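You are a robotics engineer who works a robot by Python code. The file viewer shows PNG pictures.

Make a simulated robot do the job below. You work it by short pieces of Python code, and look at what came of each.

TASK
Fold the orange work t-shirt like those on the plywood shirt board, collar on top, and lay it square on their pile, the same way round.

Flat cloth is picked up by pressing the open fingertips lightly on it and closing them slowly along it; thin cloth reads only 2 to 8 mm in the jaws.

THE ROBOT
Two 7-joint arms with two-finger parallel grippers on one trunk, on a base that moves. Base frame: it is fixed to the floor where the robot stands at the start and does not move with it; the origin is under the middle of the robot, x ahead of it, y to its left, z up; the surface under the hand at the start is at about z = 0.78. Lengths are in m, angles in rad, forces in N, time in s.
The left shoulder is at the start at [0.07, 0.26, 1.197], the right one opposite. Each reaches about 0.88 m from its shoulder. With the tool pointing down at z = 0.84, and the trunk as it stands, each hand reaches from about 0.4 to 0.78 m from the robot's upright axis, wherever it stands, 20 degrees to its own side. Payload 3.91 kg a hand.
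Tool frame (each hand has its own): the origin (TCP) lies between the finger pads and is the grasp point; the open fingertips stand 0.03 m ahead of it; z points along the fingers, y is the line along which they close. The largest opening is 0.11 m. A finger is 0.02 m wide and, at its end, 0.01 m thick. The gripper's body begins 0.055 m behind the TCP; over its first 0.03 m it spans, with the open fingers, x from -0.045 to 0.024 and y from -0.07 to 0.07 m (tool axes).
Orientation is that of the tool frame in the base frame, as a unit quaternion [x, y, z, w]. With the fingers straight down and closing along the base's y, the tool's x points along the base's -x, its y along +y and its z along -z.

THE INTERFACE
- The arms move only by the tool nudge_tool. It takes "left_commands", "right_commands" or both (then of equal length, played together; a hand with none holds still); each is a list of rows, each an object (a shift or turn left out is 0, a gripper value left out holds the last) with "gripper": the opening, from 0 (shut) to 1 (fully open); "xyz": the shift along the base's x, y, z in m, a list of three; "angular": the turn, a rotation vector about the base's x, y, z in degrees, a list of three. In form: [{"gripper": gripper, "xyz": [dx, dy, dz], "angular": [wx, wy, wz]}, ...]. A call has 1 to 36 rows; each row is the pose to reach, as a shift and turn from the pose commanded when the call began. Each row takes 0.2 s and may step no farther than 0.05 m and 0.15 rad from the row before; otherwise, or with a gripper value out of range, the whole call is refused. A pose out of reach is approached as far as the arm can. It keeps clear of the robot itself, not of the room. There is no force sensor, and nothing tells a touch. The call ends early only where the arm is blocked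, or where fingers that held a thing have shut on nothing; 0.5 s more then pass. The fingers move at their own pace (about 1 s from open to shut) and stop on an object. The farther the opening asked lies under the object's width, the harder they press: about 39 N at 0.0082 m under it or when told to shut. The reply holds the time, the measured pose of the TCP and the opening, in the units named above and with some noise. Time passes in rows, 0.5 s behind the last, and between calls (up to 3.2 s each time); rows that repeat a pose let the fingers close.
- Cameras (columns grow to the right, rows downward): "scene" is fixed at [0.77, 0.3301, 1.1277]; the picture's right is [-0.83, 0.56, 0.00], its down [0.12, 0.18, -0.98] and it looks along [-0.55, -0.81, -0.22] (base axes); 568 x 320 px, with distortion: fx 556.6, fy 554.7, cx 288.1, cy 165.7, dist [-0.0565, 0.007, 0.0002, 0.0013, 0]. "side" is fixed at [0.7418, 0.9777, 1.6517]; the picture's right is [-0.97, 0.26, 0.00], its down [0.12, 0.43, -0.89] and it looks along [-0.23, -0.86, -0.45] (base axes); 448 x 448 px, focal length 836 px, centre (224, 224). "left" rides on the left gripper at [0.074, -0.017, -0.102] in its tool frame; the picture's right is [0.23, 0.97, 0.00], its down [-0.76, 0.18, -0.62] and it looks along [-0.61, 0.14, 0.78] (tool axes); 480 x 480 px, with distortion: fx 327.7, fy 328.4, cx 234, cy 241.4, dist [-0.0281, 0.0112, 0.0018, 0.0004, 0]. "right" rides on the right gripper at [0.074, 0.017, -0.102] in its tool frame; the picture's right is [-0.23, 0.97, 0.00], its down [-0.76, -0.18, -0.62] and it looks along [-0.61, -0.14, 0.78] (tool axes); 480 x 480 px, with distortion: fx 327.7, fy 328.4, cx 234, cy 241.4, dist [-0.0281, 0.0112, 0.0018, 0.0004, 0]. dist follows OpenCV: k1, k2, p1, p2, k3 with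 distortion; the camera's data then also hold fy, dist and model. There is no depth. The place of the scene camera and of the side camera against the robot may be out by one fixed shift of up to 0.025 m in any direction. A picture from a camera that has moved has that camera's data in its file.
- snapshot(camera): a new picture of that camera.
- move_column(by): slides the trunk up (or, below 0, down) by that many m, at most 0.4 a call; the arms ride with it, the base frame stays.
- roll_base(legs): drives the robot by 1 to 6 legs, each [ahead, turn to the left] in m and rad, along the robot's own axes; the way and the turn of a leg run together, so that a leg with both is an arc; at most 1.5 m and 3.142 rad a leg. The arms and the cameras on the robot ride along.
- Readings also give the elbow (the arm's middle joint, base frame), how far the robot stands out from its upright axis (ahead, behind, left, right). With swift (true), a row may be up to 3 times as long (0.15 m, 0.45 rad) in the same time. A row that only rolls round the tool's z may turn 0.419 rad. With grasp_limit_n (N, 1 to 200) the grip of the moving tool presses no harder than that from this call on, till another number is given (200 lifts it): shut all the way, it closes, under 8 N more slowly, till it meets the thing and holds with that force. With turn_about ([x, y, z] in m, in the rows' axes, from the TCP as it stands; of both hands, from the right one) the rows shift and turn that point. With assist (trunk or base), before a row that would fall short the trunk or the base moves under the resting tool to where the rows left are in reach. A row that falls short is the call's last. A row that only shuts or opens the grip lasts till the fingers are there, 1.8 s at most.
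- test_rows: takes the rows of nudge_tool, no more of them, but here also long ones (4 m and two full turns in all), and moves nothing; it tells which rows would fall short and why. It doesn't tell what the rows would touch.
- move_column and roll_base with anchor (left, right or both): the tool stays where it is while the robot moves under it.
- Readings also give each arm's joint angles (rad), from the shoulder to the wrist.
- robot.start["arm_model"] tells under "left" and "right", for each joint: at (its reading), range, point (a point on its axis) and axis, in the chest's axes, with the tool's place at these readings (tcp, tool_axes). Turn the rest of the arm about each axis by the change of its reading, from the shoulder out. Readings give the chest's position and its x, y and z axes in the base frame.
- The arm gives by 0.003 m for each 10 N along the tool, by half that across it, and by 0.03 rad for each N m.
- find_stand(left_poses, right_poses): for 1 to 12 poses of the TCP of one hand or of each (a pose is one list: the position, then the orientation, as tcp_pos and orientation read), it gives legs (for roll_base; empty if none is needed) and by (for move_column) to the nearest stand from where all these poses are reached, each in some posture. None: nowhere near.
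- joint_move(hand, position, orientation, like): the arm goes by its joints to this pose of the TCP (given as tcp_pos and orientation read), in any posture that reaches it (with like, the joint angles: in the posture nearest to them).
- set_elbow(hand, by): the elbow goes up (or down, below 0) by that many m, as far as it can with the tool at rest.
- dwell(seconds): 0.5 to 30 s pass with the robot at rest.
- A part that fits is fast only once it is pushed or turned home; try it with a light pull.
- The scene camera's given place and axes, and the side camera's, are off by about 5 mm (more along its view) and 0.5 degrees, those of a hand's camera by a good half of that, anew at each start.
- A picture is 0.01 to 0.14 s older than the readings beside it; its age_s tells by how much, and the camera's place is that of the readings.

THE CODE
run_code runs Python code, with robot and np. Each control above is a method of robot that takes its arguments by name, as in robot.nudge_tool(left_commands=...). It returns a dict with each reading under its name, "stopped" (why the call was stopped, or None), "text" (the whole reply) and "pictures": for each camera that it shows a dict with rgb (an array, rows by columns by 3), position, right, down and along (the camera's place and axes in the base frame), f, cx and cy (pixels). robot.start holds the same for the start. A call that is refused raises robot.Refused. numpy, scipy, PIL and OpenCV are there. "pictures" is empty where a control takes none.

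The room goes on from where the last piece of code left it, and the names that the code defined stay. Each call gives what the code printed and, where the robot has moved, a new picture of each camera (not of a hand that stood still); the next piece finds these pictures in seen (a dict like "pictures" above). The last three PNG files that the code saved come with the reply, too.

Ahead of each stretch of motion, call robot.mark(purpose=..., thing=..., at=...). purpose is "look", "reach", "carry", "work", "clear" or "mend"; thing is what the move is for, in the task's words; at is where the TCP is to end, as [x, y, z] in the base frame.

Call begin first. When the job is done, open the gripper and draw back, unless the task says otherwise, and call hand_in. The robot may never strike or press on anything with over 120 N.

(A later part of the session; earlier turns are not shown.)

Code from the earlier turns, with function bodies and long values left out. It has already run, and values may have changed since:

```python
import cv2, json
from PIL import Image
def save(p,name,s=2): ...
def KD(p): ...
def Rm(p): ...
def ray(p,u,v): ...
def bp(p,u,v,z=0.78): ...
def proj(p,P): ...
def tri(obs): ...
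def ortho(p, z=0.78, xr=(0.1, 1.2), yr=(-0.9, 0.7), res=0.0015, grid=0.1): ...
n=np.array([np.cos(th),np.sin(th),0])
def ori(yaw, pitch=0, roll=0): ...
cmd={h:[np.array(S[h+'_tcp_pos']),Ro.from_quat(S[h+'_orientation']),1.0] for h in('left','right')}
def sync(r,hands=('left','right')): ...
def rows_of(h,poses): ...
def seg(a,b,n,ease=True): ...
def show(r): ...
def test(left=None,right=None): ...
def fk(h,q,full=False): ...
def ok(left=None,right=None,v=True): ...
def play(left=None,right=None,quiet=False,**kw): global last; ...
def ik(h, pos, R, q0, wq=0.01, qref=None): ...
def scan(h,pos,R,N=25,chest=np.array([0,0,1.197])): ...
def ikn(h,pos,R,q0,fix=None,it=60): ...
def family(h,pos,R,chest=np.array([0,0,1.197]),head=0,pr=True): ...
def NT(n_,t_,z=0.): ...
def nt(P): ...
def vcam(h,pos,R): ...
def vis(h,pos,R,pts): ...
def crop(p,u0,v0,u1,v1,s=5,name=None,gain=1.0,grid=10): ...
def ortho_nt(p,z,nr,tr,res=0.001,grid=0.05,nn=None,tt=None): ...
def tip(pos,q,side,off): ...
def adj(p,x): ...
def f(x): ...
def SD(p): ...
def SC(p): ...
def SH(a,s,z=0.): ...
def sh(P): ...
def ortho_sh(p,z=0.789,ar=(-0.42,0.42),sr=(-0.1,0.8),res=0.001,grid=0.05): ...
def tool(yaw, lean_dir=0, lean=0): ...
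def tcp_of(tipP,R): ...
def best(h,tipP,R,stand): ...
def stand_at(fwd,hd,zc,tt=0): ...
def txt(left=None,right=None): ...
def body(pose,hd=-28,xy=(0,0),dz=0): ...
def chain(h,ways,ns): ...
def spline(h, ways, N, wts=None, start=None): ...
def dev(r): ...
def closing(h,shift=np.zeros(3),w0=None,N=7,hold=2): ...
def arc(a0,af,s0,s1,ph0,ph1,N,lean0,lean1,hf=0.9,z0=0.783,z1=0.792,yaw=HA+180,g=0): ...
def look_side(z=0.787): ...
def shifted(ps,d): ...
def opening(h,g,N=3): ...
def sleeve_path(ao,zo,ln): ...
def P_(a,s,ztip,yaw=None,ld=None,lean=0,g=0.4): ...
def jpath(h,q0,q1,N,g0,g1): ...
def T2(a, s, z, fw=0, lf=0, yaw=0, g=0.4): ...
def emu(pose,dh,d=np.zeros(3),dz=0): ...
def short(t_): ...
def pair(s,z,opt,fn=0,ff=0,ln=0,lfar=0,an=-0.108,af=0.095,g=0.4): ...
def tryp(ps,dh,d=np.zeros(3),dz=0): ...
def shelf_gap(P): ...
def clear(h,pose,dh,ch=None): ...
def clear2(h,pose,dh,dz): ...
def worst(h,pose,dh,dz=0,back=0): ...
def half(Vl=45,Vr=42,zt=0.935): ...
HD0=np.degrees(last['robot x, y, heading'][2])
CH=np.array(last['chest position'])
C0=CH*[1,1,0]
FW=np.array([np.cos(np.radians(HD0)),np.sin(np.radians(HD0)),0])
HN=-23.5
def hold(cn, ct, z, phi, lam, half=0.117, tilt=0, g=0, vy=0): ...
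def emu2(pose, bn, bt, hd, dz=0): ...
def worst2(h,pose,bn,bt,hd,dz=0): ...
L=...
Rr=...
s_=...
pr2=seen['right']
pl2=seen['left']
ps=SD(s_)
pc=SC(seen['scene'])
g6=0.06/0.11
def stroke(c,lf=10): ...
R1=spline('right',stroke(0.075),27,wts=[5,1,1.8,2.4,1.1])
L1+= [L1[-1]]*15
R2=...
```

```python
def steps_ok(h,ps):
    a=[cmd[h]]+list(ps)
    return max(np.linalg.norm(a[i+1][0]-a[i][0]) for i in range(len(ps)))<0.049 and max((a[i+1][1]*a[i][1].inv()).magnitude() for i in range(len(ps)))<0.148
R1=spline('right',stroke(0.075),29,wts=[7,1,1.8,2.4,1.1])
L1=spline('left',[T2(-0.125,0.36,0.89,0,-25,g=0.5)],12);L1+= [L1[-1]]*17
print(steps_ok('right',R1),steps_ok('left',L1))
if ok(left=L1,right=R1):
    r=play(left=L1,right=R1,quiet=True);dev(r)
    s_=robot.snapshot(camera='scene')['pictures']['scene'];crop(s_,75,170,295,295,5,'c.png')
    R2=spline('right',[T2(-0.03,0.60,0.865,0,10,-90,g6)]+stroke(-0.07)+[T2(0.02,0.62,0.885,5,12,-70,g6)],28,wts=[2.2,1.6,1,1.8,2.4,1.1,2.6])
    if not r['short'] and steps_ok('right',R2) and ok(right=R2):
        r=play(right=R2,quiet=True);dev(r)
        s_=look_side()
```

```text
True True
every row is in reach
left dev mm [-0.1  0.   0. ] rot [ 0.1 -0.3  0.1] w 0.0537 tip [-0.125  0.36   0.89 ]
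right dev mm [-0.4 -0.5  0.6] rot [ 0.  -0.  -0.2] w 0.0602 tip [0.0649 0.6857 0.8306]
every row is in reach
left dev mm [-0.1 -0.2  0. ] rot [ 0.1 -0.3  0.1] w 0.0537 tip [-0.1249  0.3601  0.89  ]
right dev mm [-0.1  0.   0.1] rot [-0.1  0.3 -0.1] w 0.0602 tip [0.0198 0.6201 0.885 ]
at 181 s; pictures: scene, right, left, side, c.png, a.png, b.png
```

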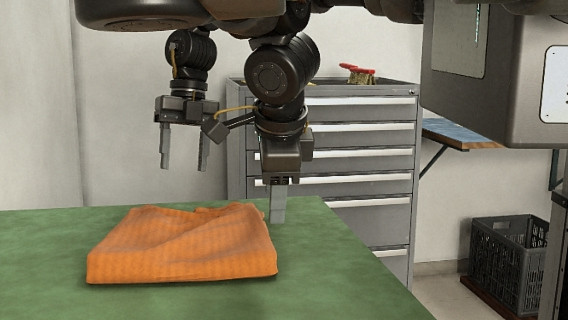

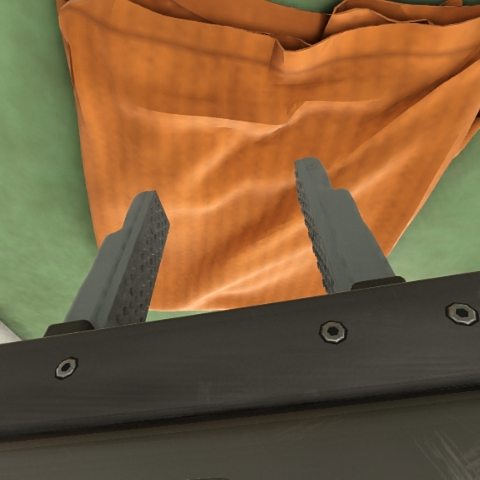

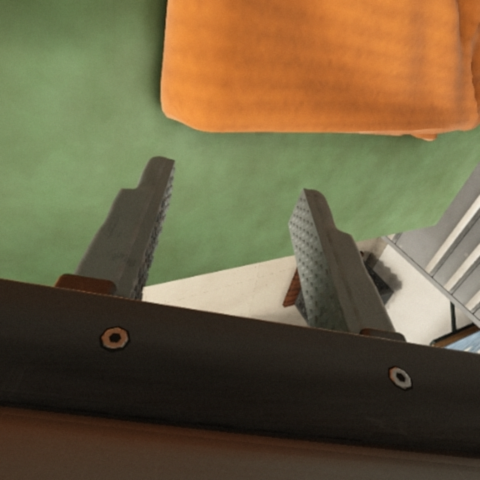

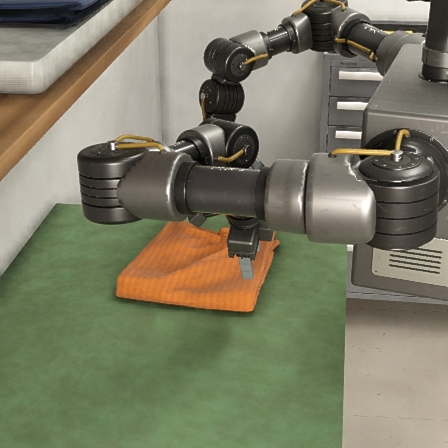

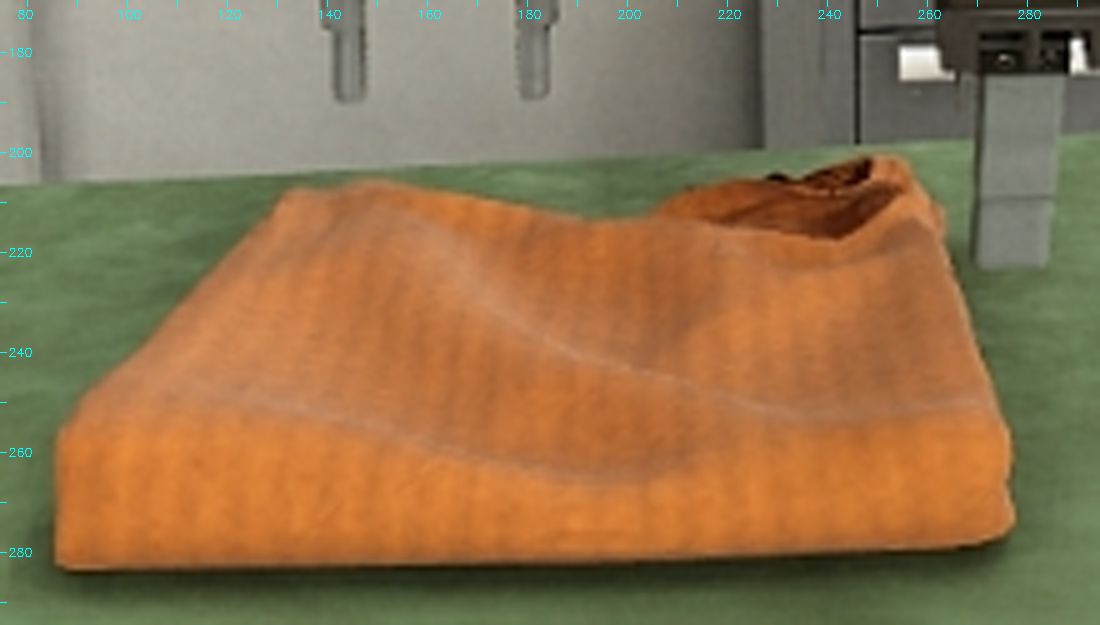

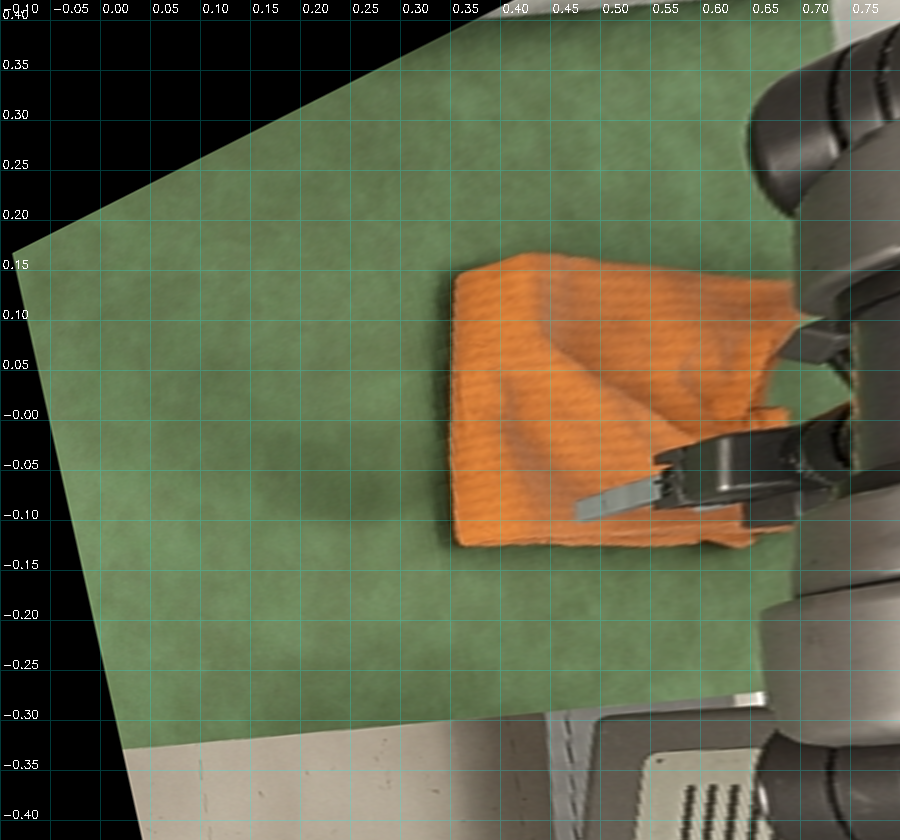

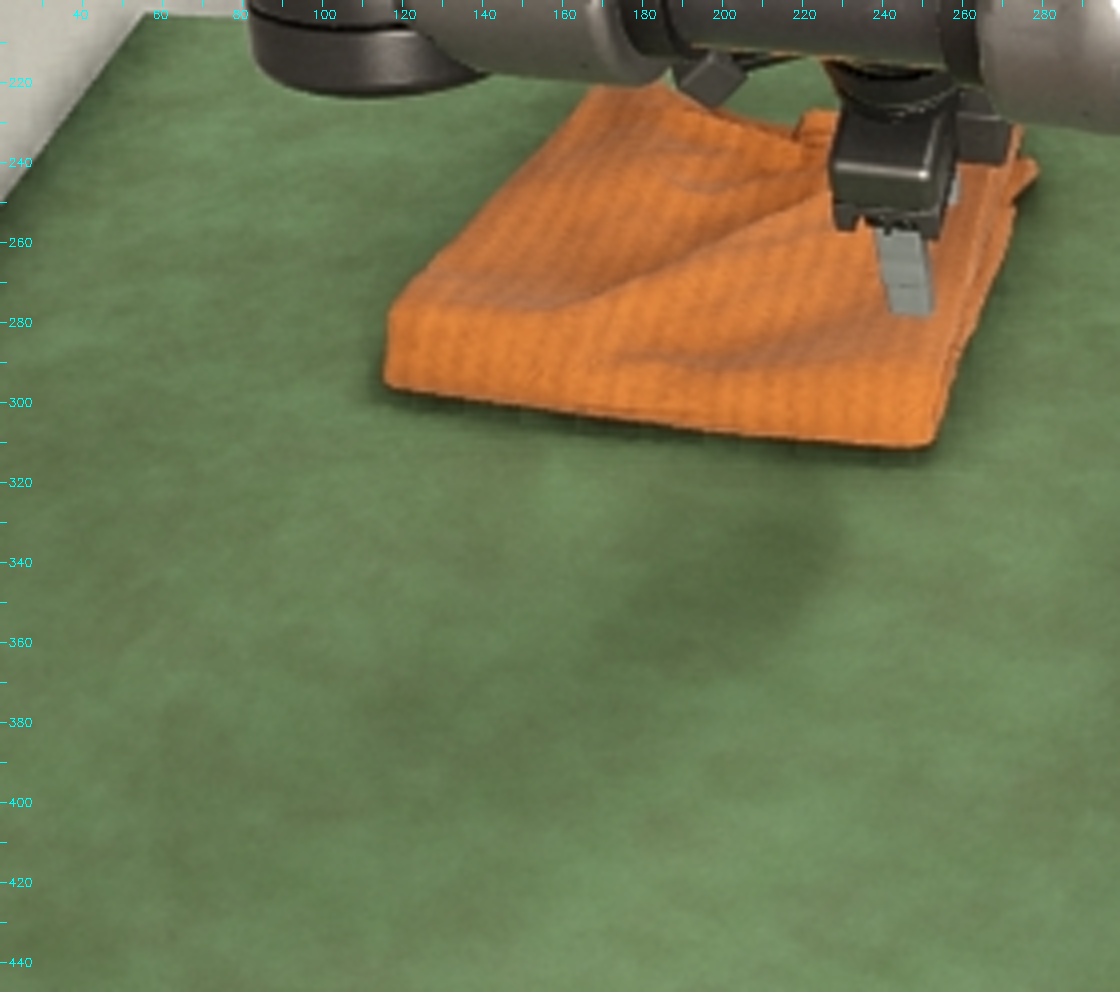

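```python
robot.mark(purpose='reach',thing='fold corners of the folded orange t-shirt',at=T2(-0.107,0.36,0.85)[0].tolist())
r=robot.roll_base(legs=[[-0.13,np.radians(14)]],anchor='both');last=r;print(r['stopped'],r['robot x, y, heading']);dev(r);sync(r)
def restand():
    global HD0,CH,C0,FW
    HD0=np.degrees(last['robot x, y, heading'][2]);CH=np.array(last['chest position']);C0=CH*[1,1,0];FW=np.array([np.cos(np.radians(HD0)),np.sin(np.radians(HD0)),0]);print('stand',np.round(nt(CH),3),round(HD0-HN,1))
restand()
g7=0.065/0.11
L=spline('left',[T2(-0.107,0.355,0.848,8,-10,g=g7)],15)
Rr=spline('right',[T2(0.115,0.47,0.88,12,10,-25,g7),T2(0.127,0.355,0.852,14,-8,g=g7)],15,wts=[1.5,1])
if steps_ok('right',Rr) and ok(left=L,right=Rr):
    r=play(left=L,right=Rr,quiet=True);dev(r)
    for h in('left','right'): print(r[h+'_joint angles'],r[h+'_elbow'],shelf_gap(r[h+'_elbow']))
    pl2=robot.snapshot(camera='left')['pictures']['left'];pr2=robot.snapshot(camera='right')['pictures']['right']
    Image.fromarray(np.hstack([ortho_sh(pl2,0.80,(-0.2,-0.02),(0.28,0.46),0.0003,0.02),ortho_sh(pr2,0.80,(0.02,0.2),(0.28,0.46),0.0003,0.02)])).save('a.png')
```

```text
None [-0.0081, 0.0016, -0.353]
left dev mm [-1.  -0.6  0.5] rot [ 0.1 -0.  -0.3] w 0.0537 tip [-0.1257  0.361   0.8905]
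right dev mm [-1.2 -0.8  0.4] rot [ 0.2 -0.1 -0. ] w 0.0602 tip [0.0192 0.6211 0.8854]
stand [-0.011 -0.002  1.204] 3.3
every row is in reach
left dev mm [-0.2  0.   0.1] rot [ 0.  -0.1  0. ] w 0.0656 tip [-0.1072  0.3551  0.8481]
right dev mm [0.5 0.7 0.3] rot [ 0.1  0.1 -0. ] w 0.0662 tip [0.127  0.3541 0.8523]
[1.56, -0.293, -1.822, 1.311, -1.14, -0.07, -0.11] [0.429, -0.029, 1.193] 0.24772377479479474
[1.653, 0.04, -2.236, 0.878, -1.089, 0.194, -0.492] [0.324, -0.388, 1.216] 0.2009947442689079
at 188 s; pictures: scene, right, left, side, a.png
```

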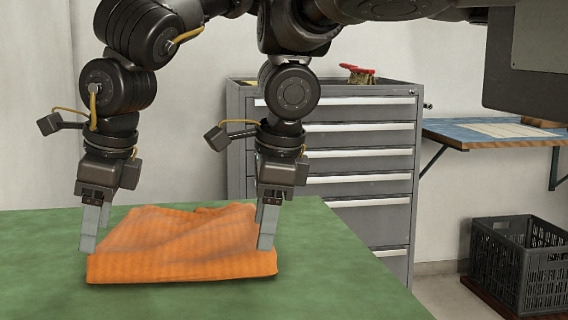

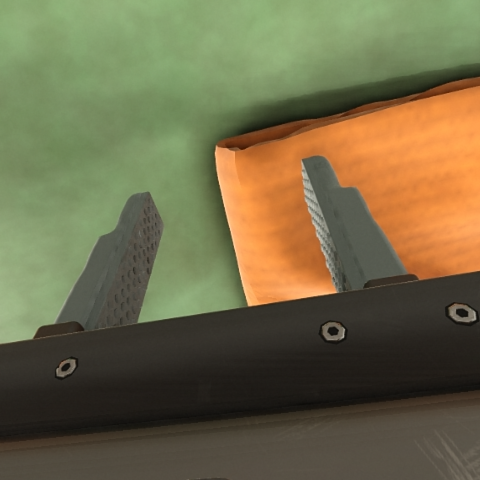

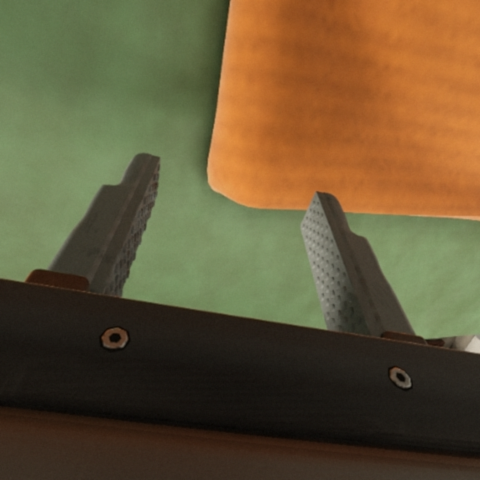

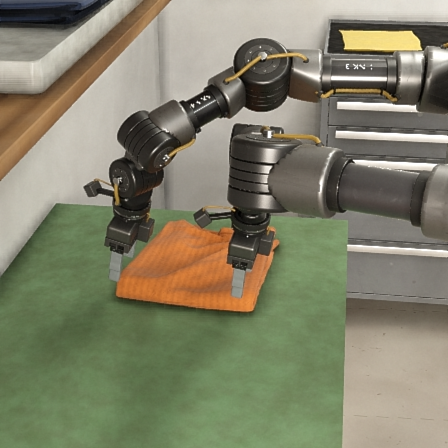

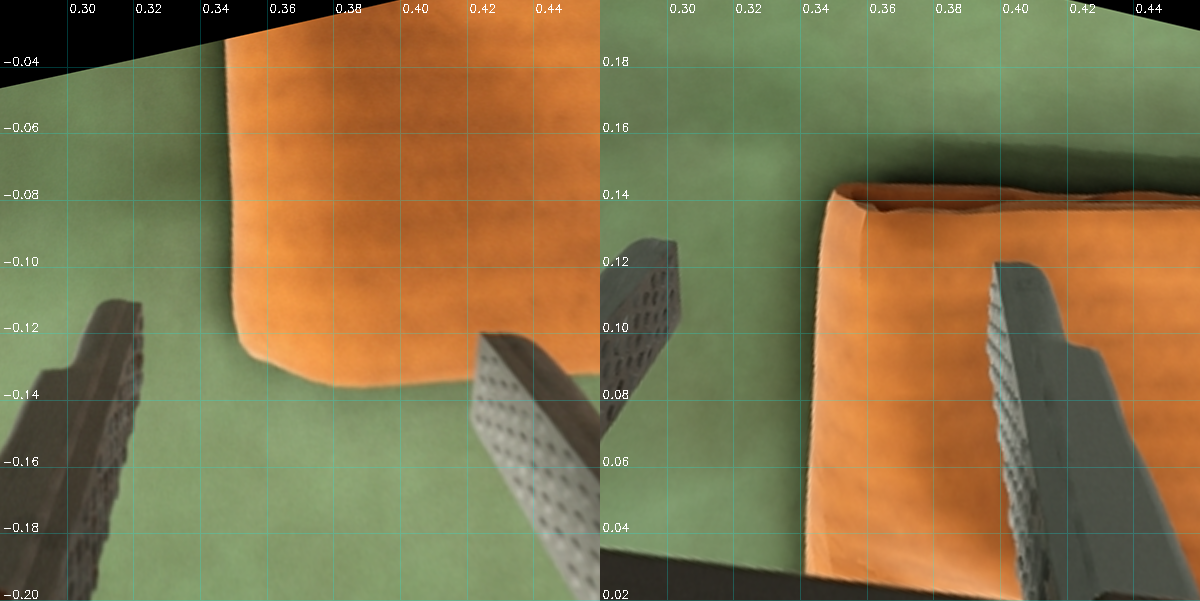

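```python
g8=0.046/0.11
L=spline('left',[T2(-0.107,0.348,0.81,8,-10,g=g8),T2(-0.107,0.349,0.7868,8,-10,g=g8)],8)
Rr=spline('right',[T2(0.124,0.347,0.81,14,-10,g=g8),T2(0.124,0.348,0.7878,14,-10,g=g8)],8)
if ok(left=L,right=Rr):
    r=play(left=L,right=Rr,quiet=True);dev(r)
    a_=np.hstack([robot.snapshot(camera='left')['pictures']['left']['rgb'],robot.snapshot(camera='right')['pictures']['right']['rgb']]);Image.fromarray(a_).save('a.png')
    crop(robot.snapshot(camera='scene')['pictures']['scene'],60,190,300,300,5,'b.png')
```

```text
every row is in reach
left dev mm [-0.1 -0.4  1. ] rot [ 0.  -0.1  0. ] w 0.0456 tip [-0.1069  0.3494  0.7878]
right dev mm [-0.1  0.5  0.4] rot [0.1 0.1 0.1] w 0.0467 tip [0.1236 0.3475 0.7882]
at 191 s; pictures: scene, right, left, side, a.png, b.png
```

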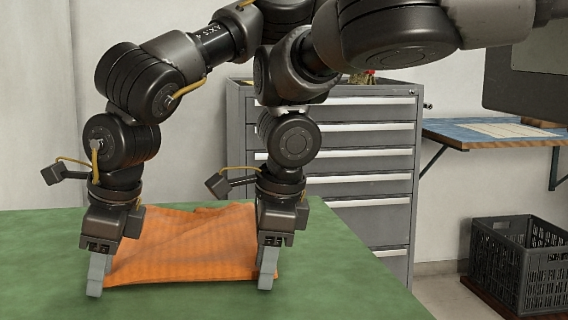

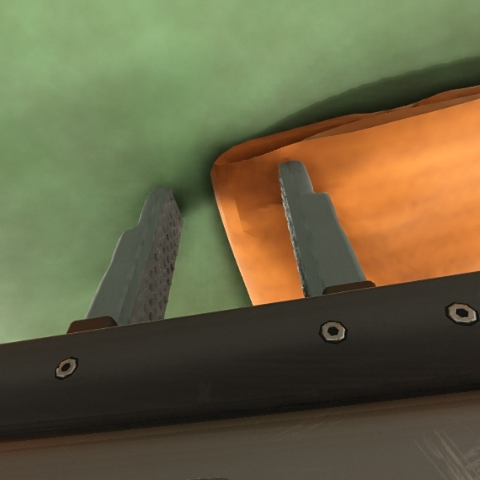

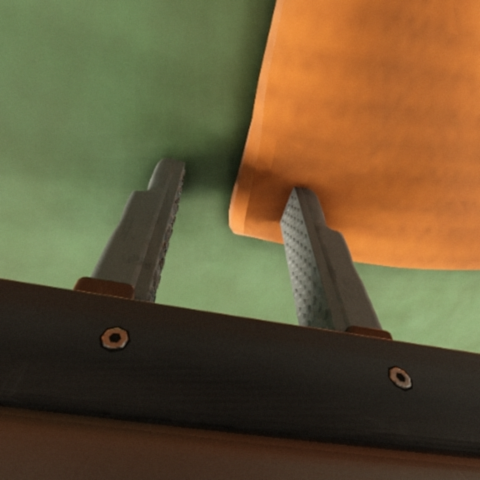

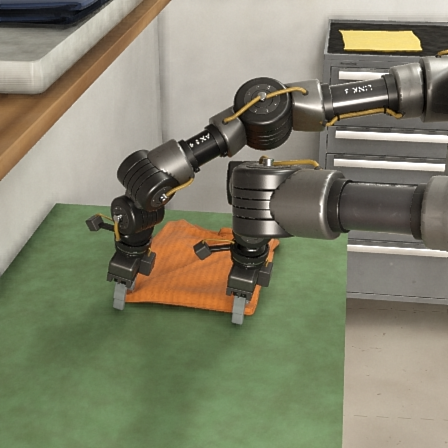

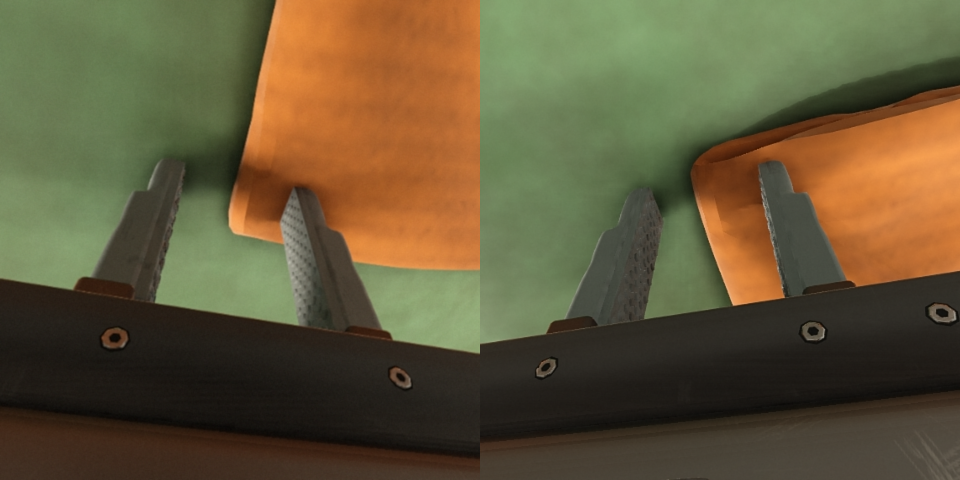

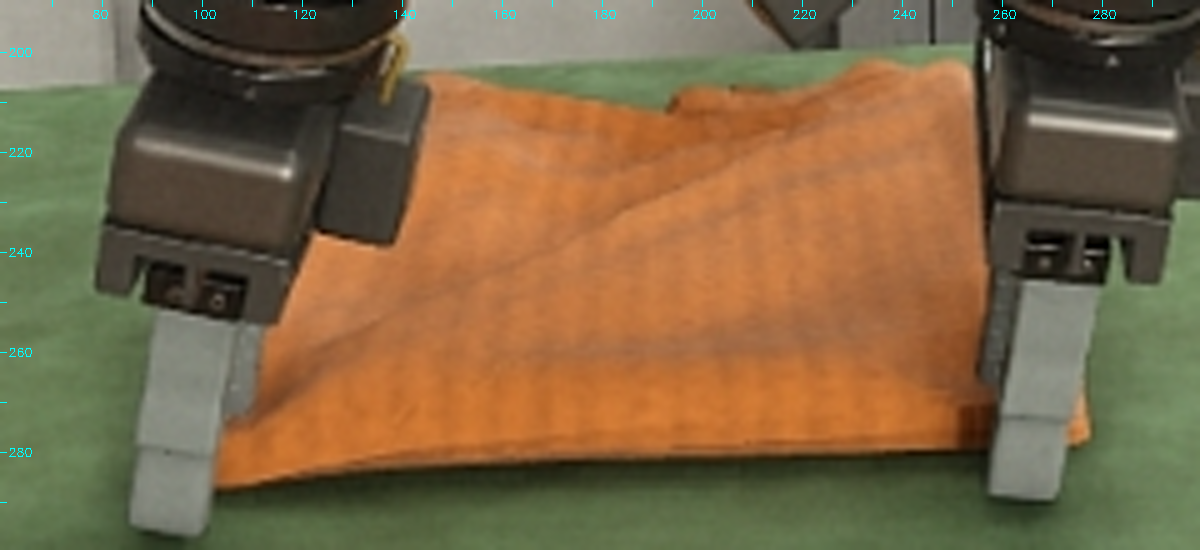

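```python
def close2(a,s,z,fw,ds):
    out=[T2(a,s,z-0.0007,fw,-7.5,g=g8)]
    for w in(0.039,0.032,0.025,0.018,0,0,0):
        u=min(1,(0.046-w)/0.036);out.append(T2(a,s+ds*u,z-0.0007+0.0012*u,fw,-7.5,g=w/0.11))
    return out
L=close2(-0.107,0.349,0.7868,8,0.018);Rr=close2(0.124,0.348,0.7878,14,0.018)
if ok(left=L,right=Rr):
    robot.mark(purpose='work',thing='pinch the fold corners of the orange t-shirt',at=L[-1][0].tolist())
    r=play(left=L,right=Rr,quiet=True);dev(r)
    a_=np.hstack([robot.snapshot(camera='left')['pictures']['left']['rgb'],robot.snapshot(camera='right')['pictures']['right']['rgb']]);Image.fromarray(cv2.resize(a_,None,fx=1.5,fy=1.5)).save('a.png')
    crop(robot.snapshot(camera='scene')['pictures']['scene'],60,190,300,300,5,'b.png')
```

```text
every row is in reach
left dev mm [0.  0.3 1.4] rot [0.1 0.1 0.3] w 0.003 tip [-0.1072  0.3666  0.7887]
right dev mm [0.1 0.9 2.1] rot [ 0.1 -0.3  0.2] w 0.0043 tip [0.1238 0.3651 0.7905]
at 196 s; pictures: scene, right, left, side, a.png, b.png
```

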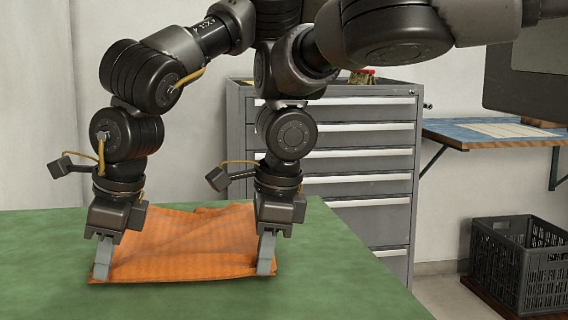

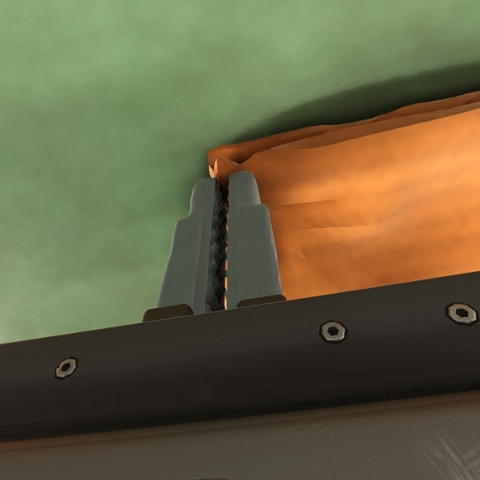

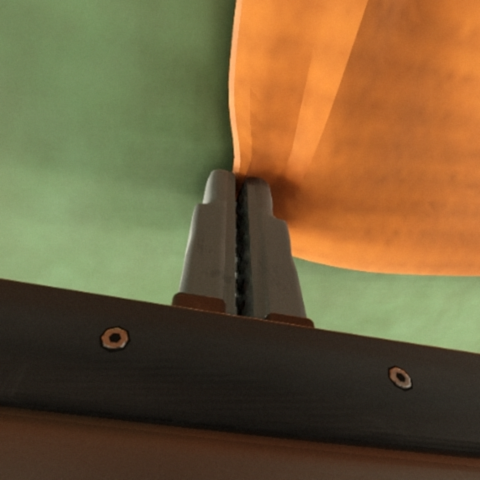

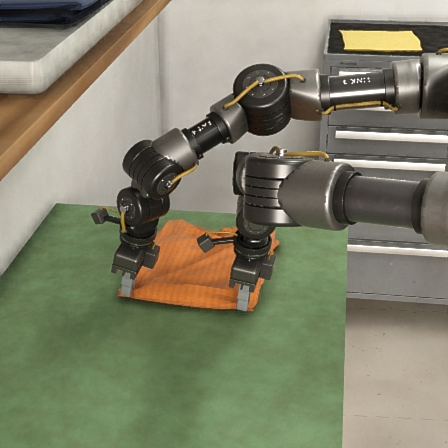

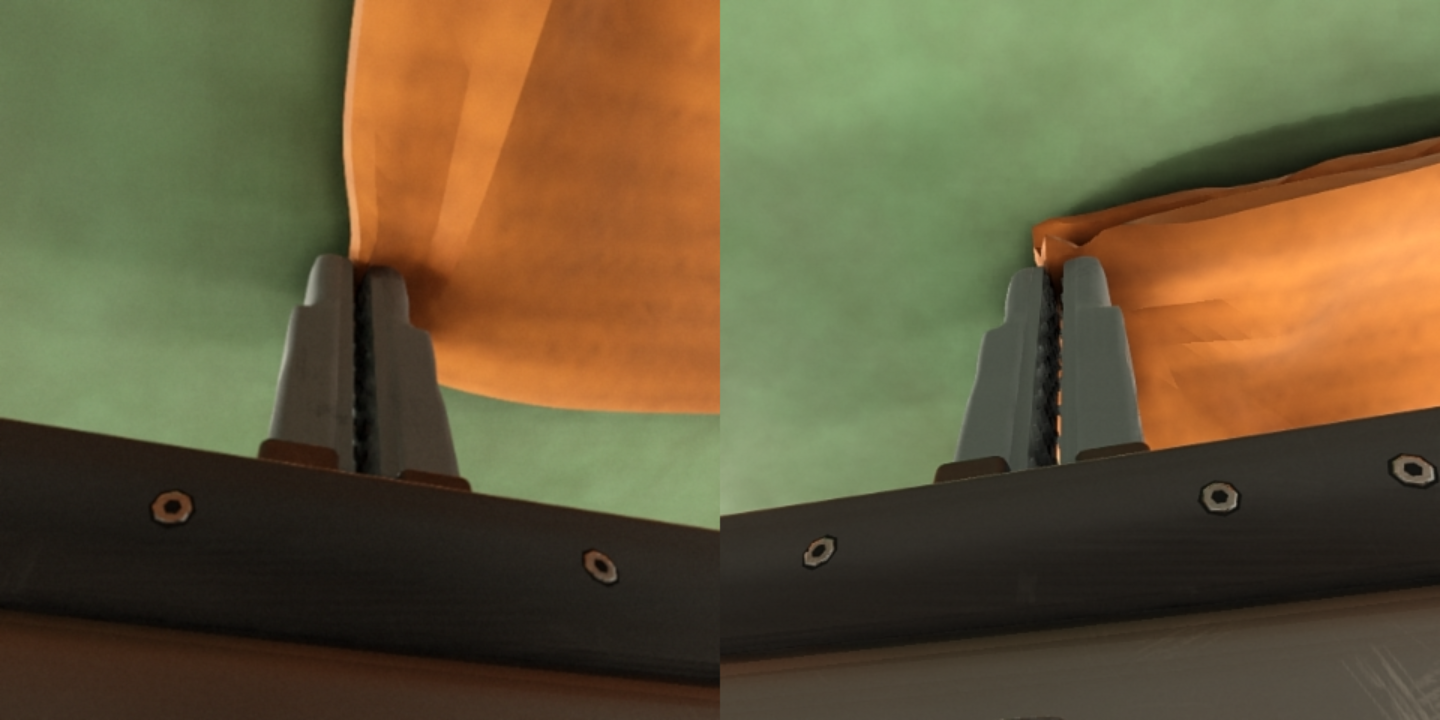

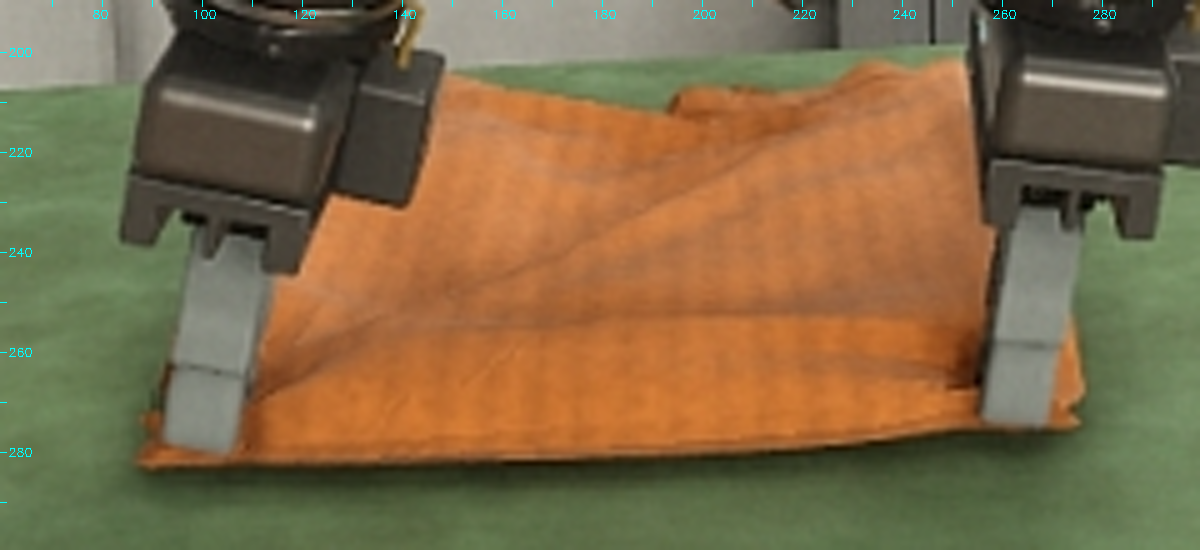

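```python
print(nt(SH(-0.107,0.367)),nt(SH(0.124,0.366)))
HALF=0.1165
K1=hold(0.583,-0.172,0.835,4,15,HALF,tilt=-5);K2=hold(0.573,-0.19,0.90,15,22,HALF,tilt=-3)
L=spline('left',[K1[0],K2[0]],10);Rr=spline('right',[K1[1],K2[1]],10)
if steps_ok('left',L) and steps_ok('right',Rr) and ok(left=L,right=Rr):
    robot.mark(purpose='carry',thing='folded orange t-shirt',at=NT(0.41,0.80,0.87).tolist())
    r=play(left=L,right=Rr,quiet=True);dev(r);print(r['stopped'])
    for h in('left','right'): print(r[h+'_joint angles'],r[h+'_elbow'],shelf_gap(r[h+'_elbow']))
    crop(robot.snapshot(camera='scene')['pictures']['scene'],60,130,320,300,4,'b.png')
```

```text
[ 0.47369568 -0.14704175  0.        ] [ 0.70406204 -0.16416888  0.        ]
left hand would fall short: row 7, 8, 9, 10 (row 7: joint 2, 5 at its end (1 is at the shoulder); short by 0.013 m and 0.052 rad; no clear posture reaches the last pose from here; it does with the tool turned by [-0.175, -0.192, -0.017] rad about the base axes; with assist the robot looks for a place from which the rows are in reach)
at 197 s; pictures: scene, side
```

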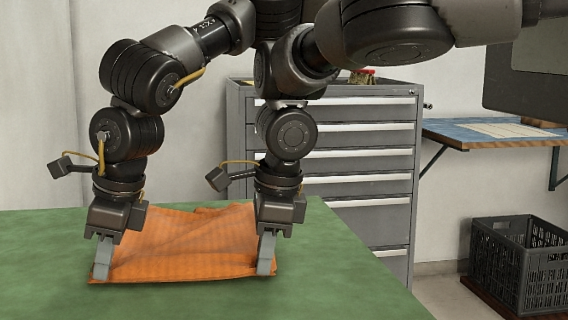

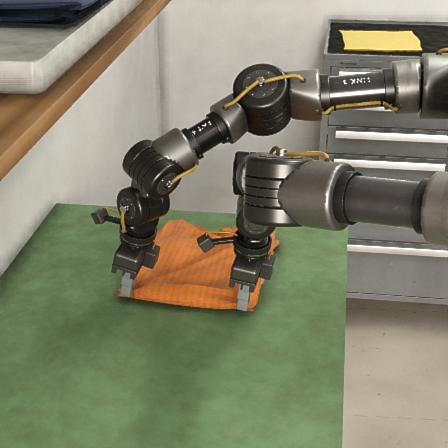

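```python
K1=hold(0.586,-0.16,0.835,5,14,HALF,tilt=-8);K2=hold(0.578,-0.17,0.90,20,22,HALF,tilt=-8)
K3=hold(0.55,-0.15,1.02,50,38,HALF);K4=hold(0.53,-0.08,1.15,75,55,HALF);K5=hold(0.53,0.02,1.22,82,70,HALF)
print(short(txt(left=chain('left',[k[0] for k in(K1,K2,K3,K4,K5)],[4,5,7,7,7]),right=chain('right',[k[1] for k in(K1,K2,K3,K4,K5)],[4,5,7,7,7]))))
L=spline('left',[K1[0],K2[0]],10);Rr=spline('right',[K1[1],K2[1]],10)
if steps_ok('left',L) and steps_ok('right',Rr) and ok(left=L,right=Rr):
    robot.mark(purpose='carry',thing='folded orange t-shirt',at=NT(0.41,0.80,0.87).tolist())
    r=play(left=L,right=Rr,quiet=True);dev(r);print(r['stopped'])
    for h in('left','right'): print(r[h+'_joint angles'],r[h+'_elbow'],shelf_gap(r[h+'_elbow']))
    crop(robot.snapshot(camera='scene')['pictures']['scene'],60,130,320,300,4,'b.png')
```

```text
OK
every row is in reach
left dev mm [-0.   0.  -0.1] rot [ 0.1  0.  -0. ] w 0.0027 tip [-0.1107  0.3418  0.8999]
right dev mm [ 0.3 -0.1  0. ] rot [ 0.2 -0.1  0.1] w 0.0041 tip [0.1086 0.4214 0.9   ]
None
[1.721, -0.314, -1.847, 1.532, -1.201, -0.188, -0.229] [0.421, -0.034, 1.25] 0.21100987240970906
[1.717, 0.374, -1.986, 1.318, -1.183, -0.122, -0.108] [0.265, -0.495, 1.247] 0.1878437634178864
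at 200 s; pictures: scene, right, left, side, b.png
```

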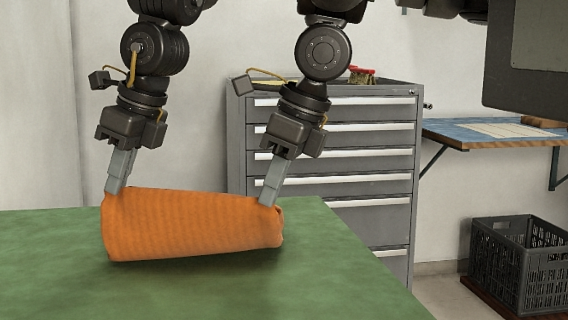

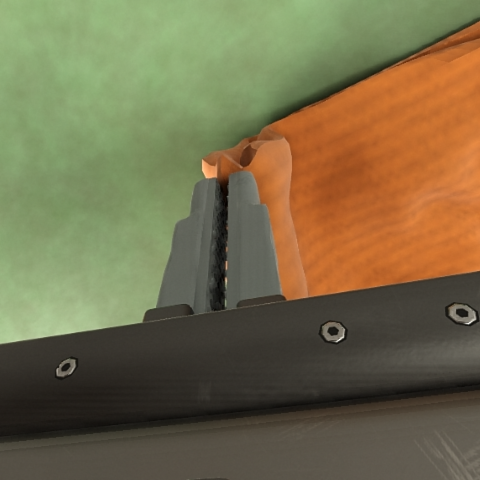

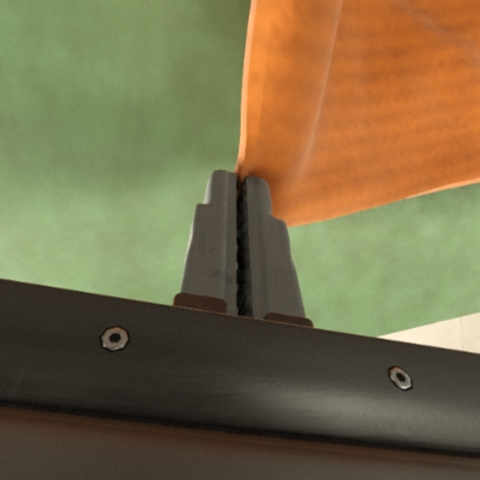

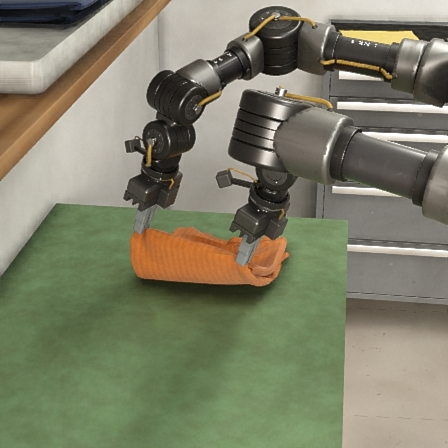

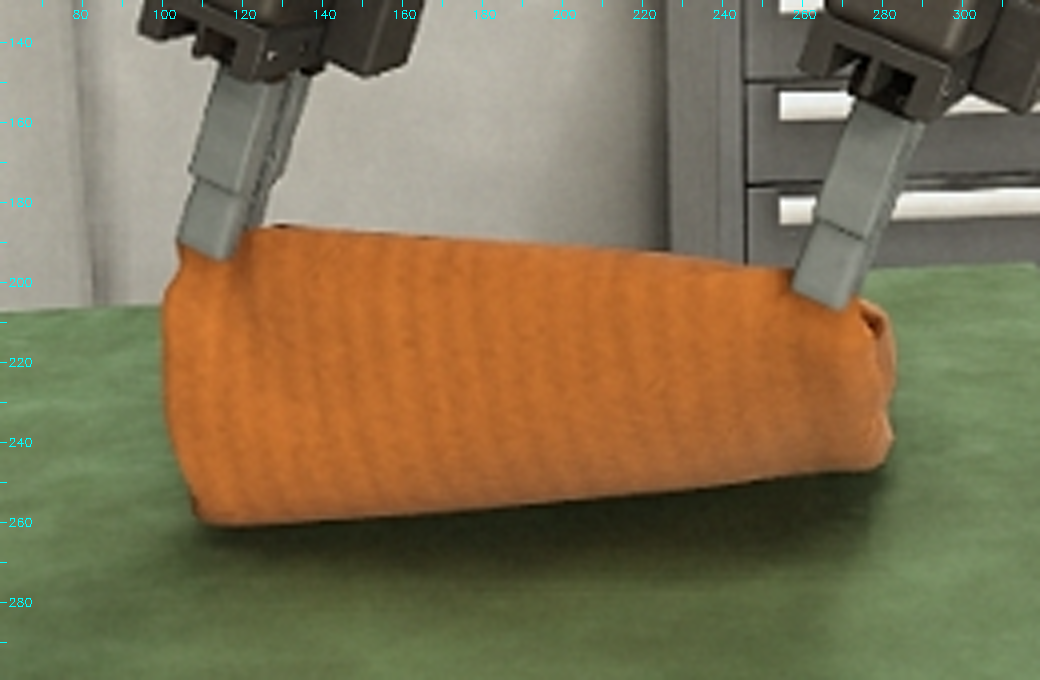

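```python
HALF=0.1155
K3=hold(0.55,-0.16,1.02,45,36,HALF);K4=hold(0.53,-0.12,1.15,70,53,HALF);K5=hold(0.53,-0.02,1.21,82,68,HALF)
L=spline('left',[k[0] for k in(K3,K4,K5)],26,wts=[1.2,1.2,0.9]);Rr=spline('right',[k[1] for k in(K3,K4,K5)],26,wts=[1.2,1.2,0.9])
print([round(float(np.linalg.norm((a[0]+0.03*a[1].as_matrix()[:,2])-(b[0]+0.03*b[1].as_matrix()[:,2]))),3) for a,b in zip(L,Rr)])
if steps_ok('left',L) and steps_ok('right',Rr) and ok(left=L,right=Rr):
    r=play(left=L,right=Rr,quiet=True);dev(r);print(r['stopped'])
    for h in('left','right'): print(r[h+'_joint angles'],r[h+'_elbow'],shelf_gap(r[h+'_elbow']))
```

```text
[0.232, 0.231, 0.23, 0.228, 0.228, 0.227, 0.227, 0.228, 0.229, 0.231, 0.232, 0.232, 0.232, 0.23, 0.23, 0.229, 0.23, 0.231, 0.232, 0.233, 0.233, 0.233, 0.232, 0.232, 0.232, 0.231]
every row is in reach
left dev mm [ 0.6  0.5 -0. ] rot [ 0.  -0.   0.2] w 0.0027 tip [-0.0766  0.1208  1.21  ]
right dev mm [0.4 0.6 0.2] rot [-0.1  0.   0.2] w 0.0035 tip [-0.0447  0.3495  1.2102]
None
[2.594, -0.056, -2.08, 2.339, -1.276, -0.497, -0.744] [0.324, 0.105, 1.517] 0.3147411881363706
[2.639, 0.079, -2.232, 2.47, -1.257, -0.553, 2.302] [0.15, -0.339, 1.527] 0.29726505447657287
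at 209 s; pictures: scene, right, left, side
```

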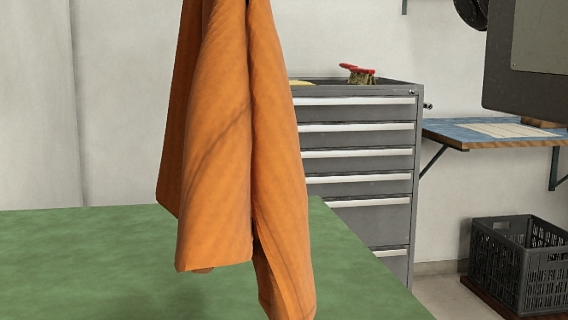

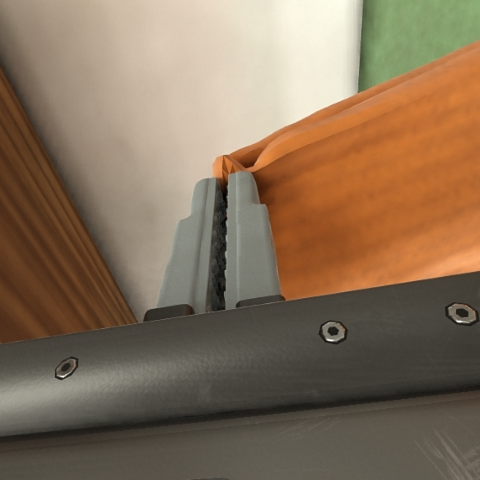

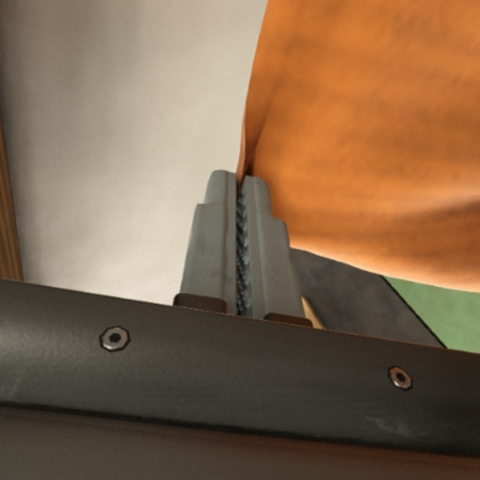

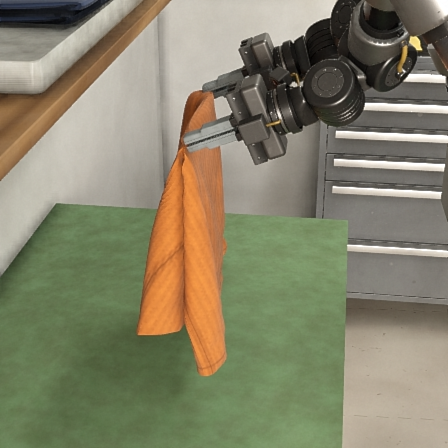

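```python
ps=SD(seen['side']);pc=SC(seen['scene']);pl2=seen['left'];pr2=seen['right']
for nm,o in dict(sh_outer=[(pc,175,270),(ps,137,335)],sh_inner=[(pc,251,260),(ps,183,329)],hem=[(pc,275,322),(ps,203,376)],hem2=[(pc,316,308),(ps,227,362)]).items():
    X,e=tri(o);print(nm,np.round(nt(X),3),e)
def on_n(p,u,v,nn):
    o,d=ray(p,u,v);return np.round(nt(o+d*(nn-n@o)/(n@d)),3)
print('shelf/wall line',on_n(pr2,0,68,0.978),on_n(pr2,137,323,0.978),on_n(pl2,0,112,0.978),on_n(pl2,24,282,0.978))
crop(ps,110,70,260,390,3,'a.png');crop(pc,130,0,340,320,3,'b.png');save(pl2,'c.png',2)
```

```text
sh_outer [0.587 0.194 0.945] [array([1.3, 1.2]), array([-0.6, -0.7])]
sh_inner [0.525 0.156 0.935] [array([-0.2, -0.3]), array([0.1, 0.2])]
hem [0.499 0.16  0.865] [array([ 6.1, 10. ]), array([-2.5, -6.3])]
hem2 [0.462 0.141 0.873] [array([1.4, 2.6]), array([-0.6, -1.7])]
shelf/wall line [ 0.978 -0.174  1.368] [0.978 0.371 1.371] [0.978 0.267 1.364] [0.978 0.643 1.365]
at 209 s; pictures: a.png, b.png, c.png
```

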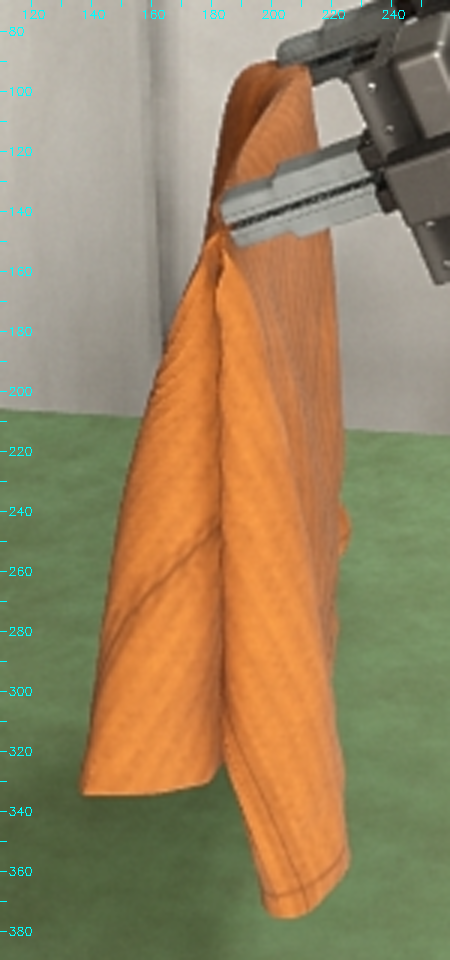

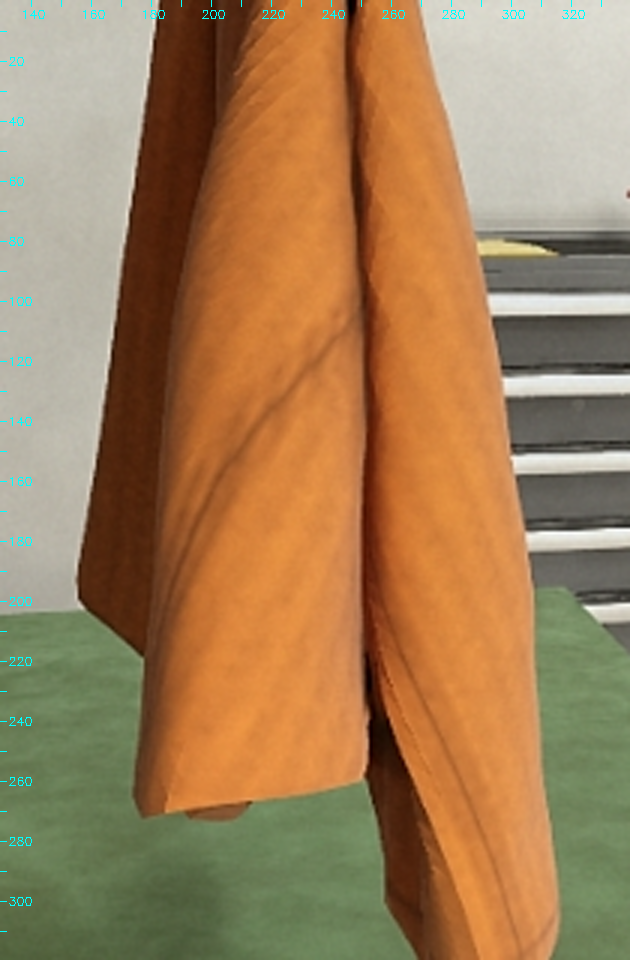

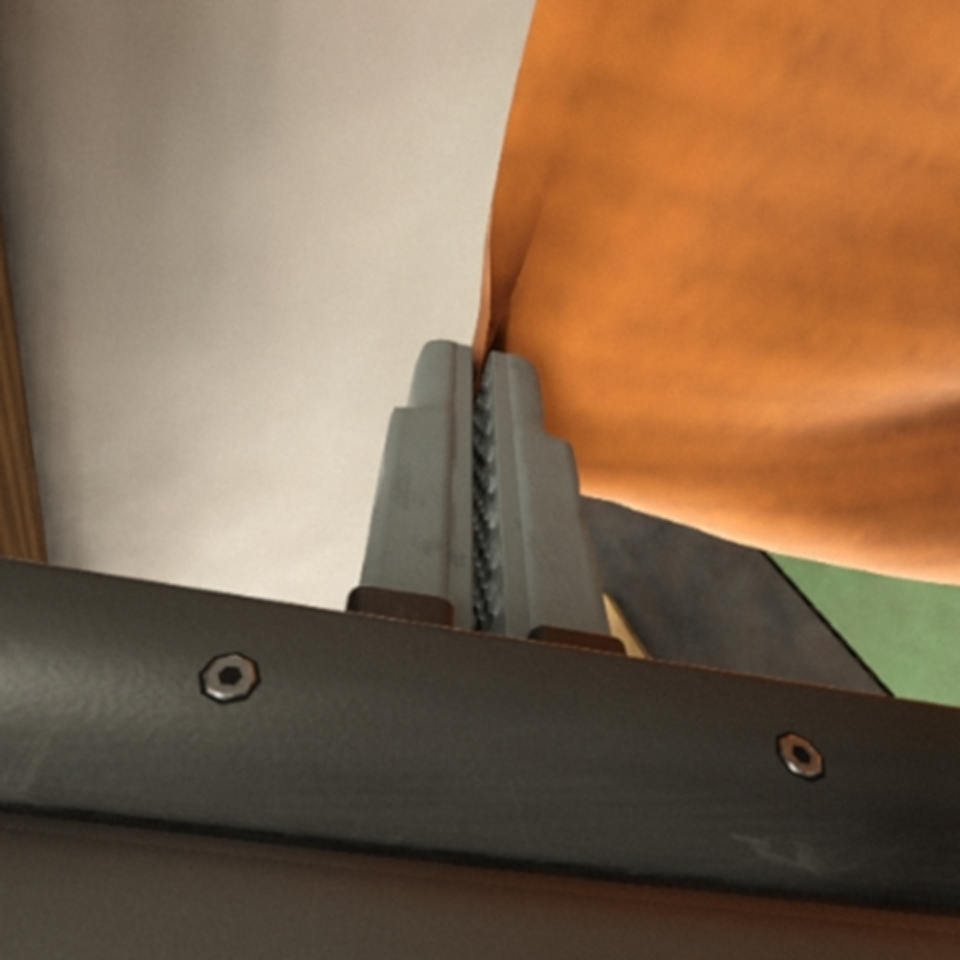

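```python
def shelf_gap(P):
    n_,t_,z=nt(P);a_,b_=0.575-n_,1.364-z
    return float(np.hypot(a_,b_)) if (a_>0 and b_>0) else max(a_,b_)
TC=-0.02
def H2(cn,z,lam,ct=None,half=None,g=0,vy=0): return hold(cn,TC if ct is None else ct,z,85.5,lam,HALF if half is None else half,g=g,vy=vy)
KA=[H2(0.72,1.185,78),H2(0.88,1.165,86),H2(0.915,1.125,86)]
KB=[H2(0.865,1.10,82),H2(0.78,1.02,74),H2(0.675,0.915,62),H2(0.575,0.825,48)]
K=KA+KB
print(short(txt(left=chain('left',[k[0] for k in K],[5,5,3,3,4,5,5]),right=chain('right',[k[1] for k in K],[5,5,3,3,4,5,5]))))
bn,bt,_=nt(CH)
print([worst2('left',k[0],bn,bt,HD0-HN) for k in K],[worst2('right',k[1],bn,bt,HD0-HN) for k in K])
```

```text
OK
[42, 48, 99, 80, 99, 113, 130] [35, 29, 63, 56, 75, 85, 110]
at 210 s; pictures: scene, side
```

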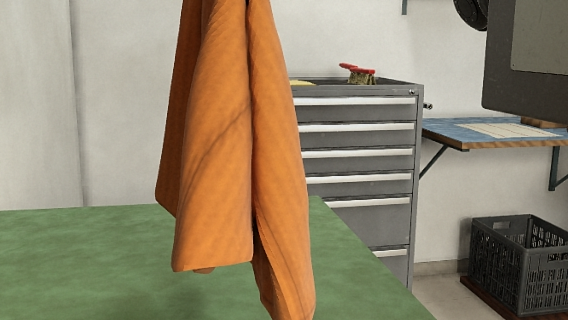

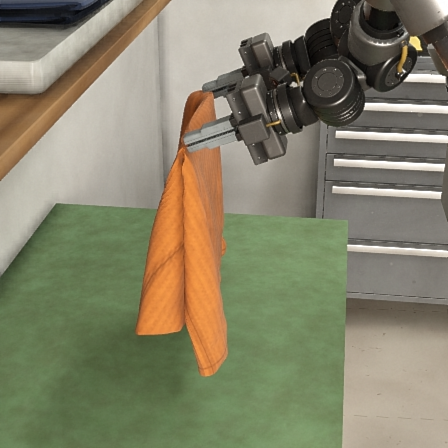

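```python
import time
s_=robot.snapshot(camera='side')['pictures']['side']; c_=robot.snapshot(camera='scene')['pictures']['scene']
save(s_,'a.png',2); save(c_,'b.png',2)
for h in('left','right'): print(h,np.round(nt(cmd[h][0]+0.03*cmd[h][1].as_matrix()[:,2]),3),cmd[h][2])
print([np.round(nt(k[0][0]+0.03*k[0][1].as_matrix()[:,2]),3) for k in KA+KB])
print(last['text'])
```

```text
left [0.523 0.095 1.21 ] 0.0
right [ 0.537 -0.135  1.21 ] 0.0
[array([0.72 , 0.096, 1.185]), array([0.88 , 0.095, 1.165]), array([0.915, 0.095, 1.125]), array([0.865, 0.095, 1.1  ]), array([0.78 , 0.095, 1.02 ]), array([0.675, 0.095, 0.915]), array([0.575, 0.095, 0.825])]
time: 209.1
left_tcp_pos: [0.4927, -0.1096, 1.2212]
left_orientation: [-0.476, 0.678, -0.476, 0.293]
left_width: 0.0027
left_joint angles: [2.594, -0.056, -2.08, 2.339, -1.276, -0.497, -0.744]
left_elbow: [0.324, 0.105, 1.517]
right_tcp_pos: [0.4135, -0.3265, 1.2214]
right_orientation: [-0.477, 0.678, -0.477, 0.292]
right_width: 0.0035
right_joint angles: [2.639, 0.079, -2.232, 2.47, -1.257, -0.553, 2.302]
right_elbow: [0.15, -0.339, 1.527]
left joints allow a turn about the tool's z of: [2.269, -3.665]
right joints allow a turn about the tool's z of: [0.698, -5.236]
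trunk travel left (down, up): [-0.714, 0.226]
robot x, y, heading: [-0.0081, 0.0016, -0.355]
stands out: [0.54, 0.28, 0.32, 0.35]
chest position: [-0.0104, 0.0027, 1.2032]
chest axes: [[0.9382, -0.3462, -0.0002], [0.3462, 0.9382, 0.0002], [0.0002, -0.0002, 1.0]]
at 210 s; pictures: a.png, b.png
```

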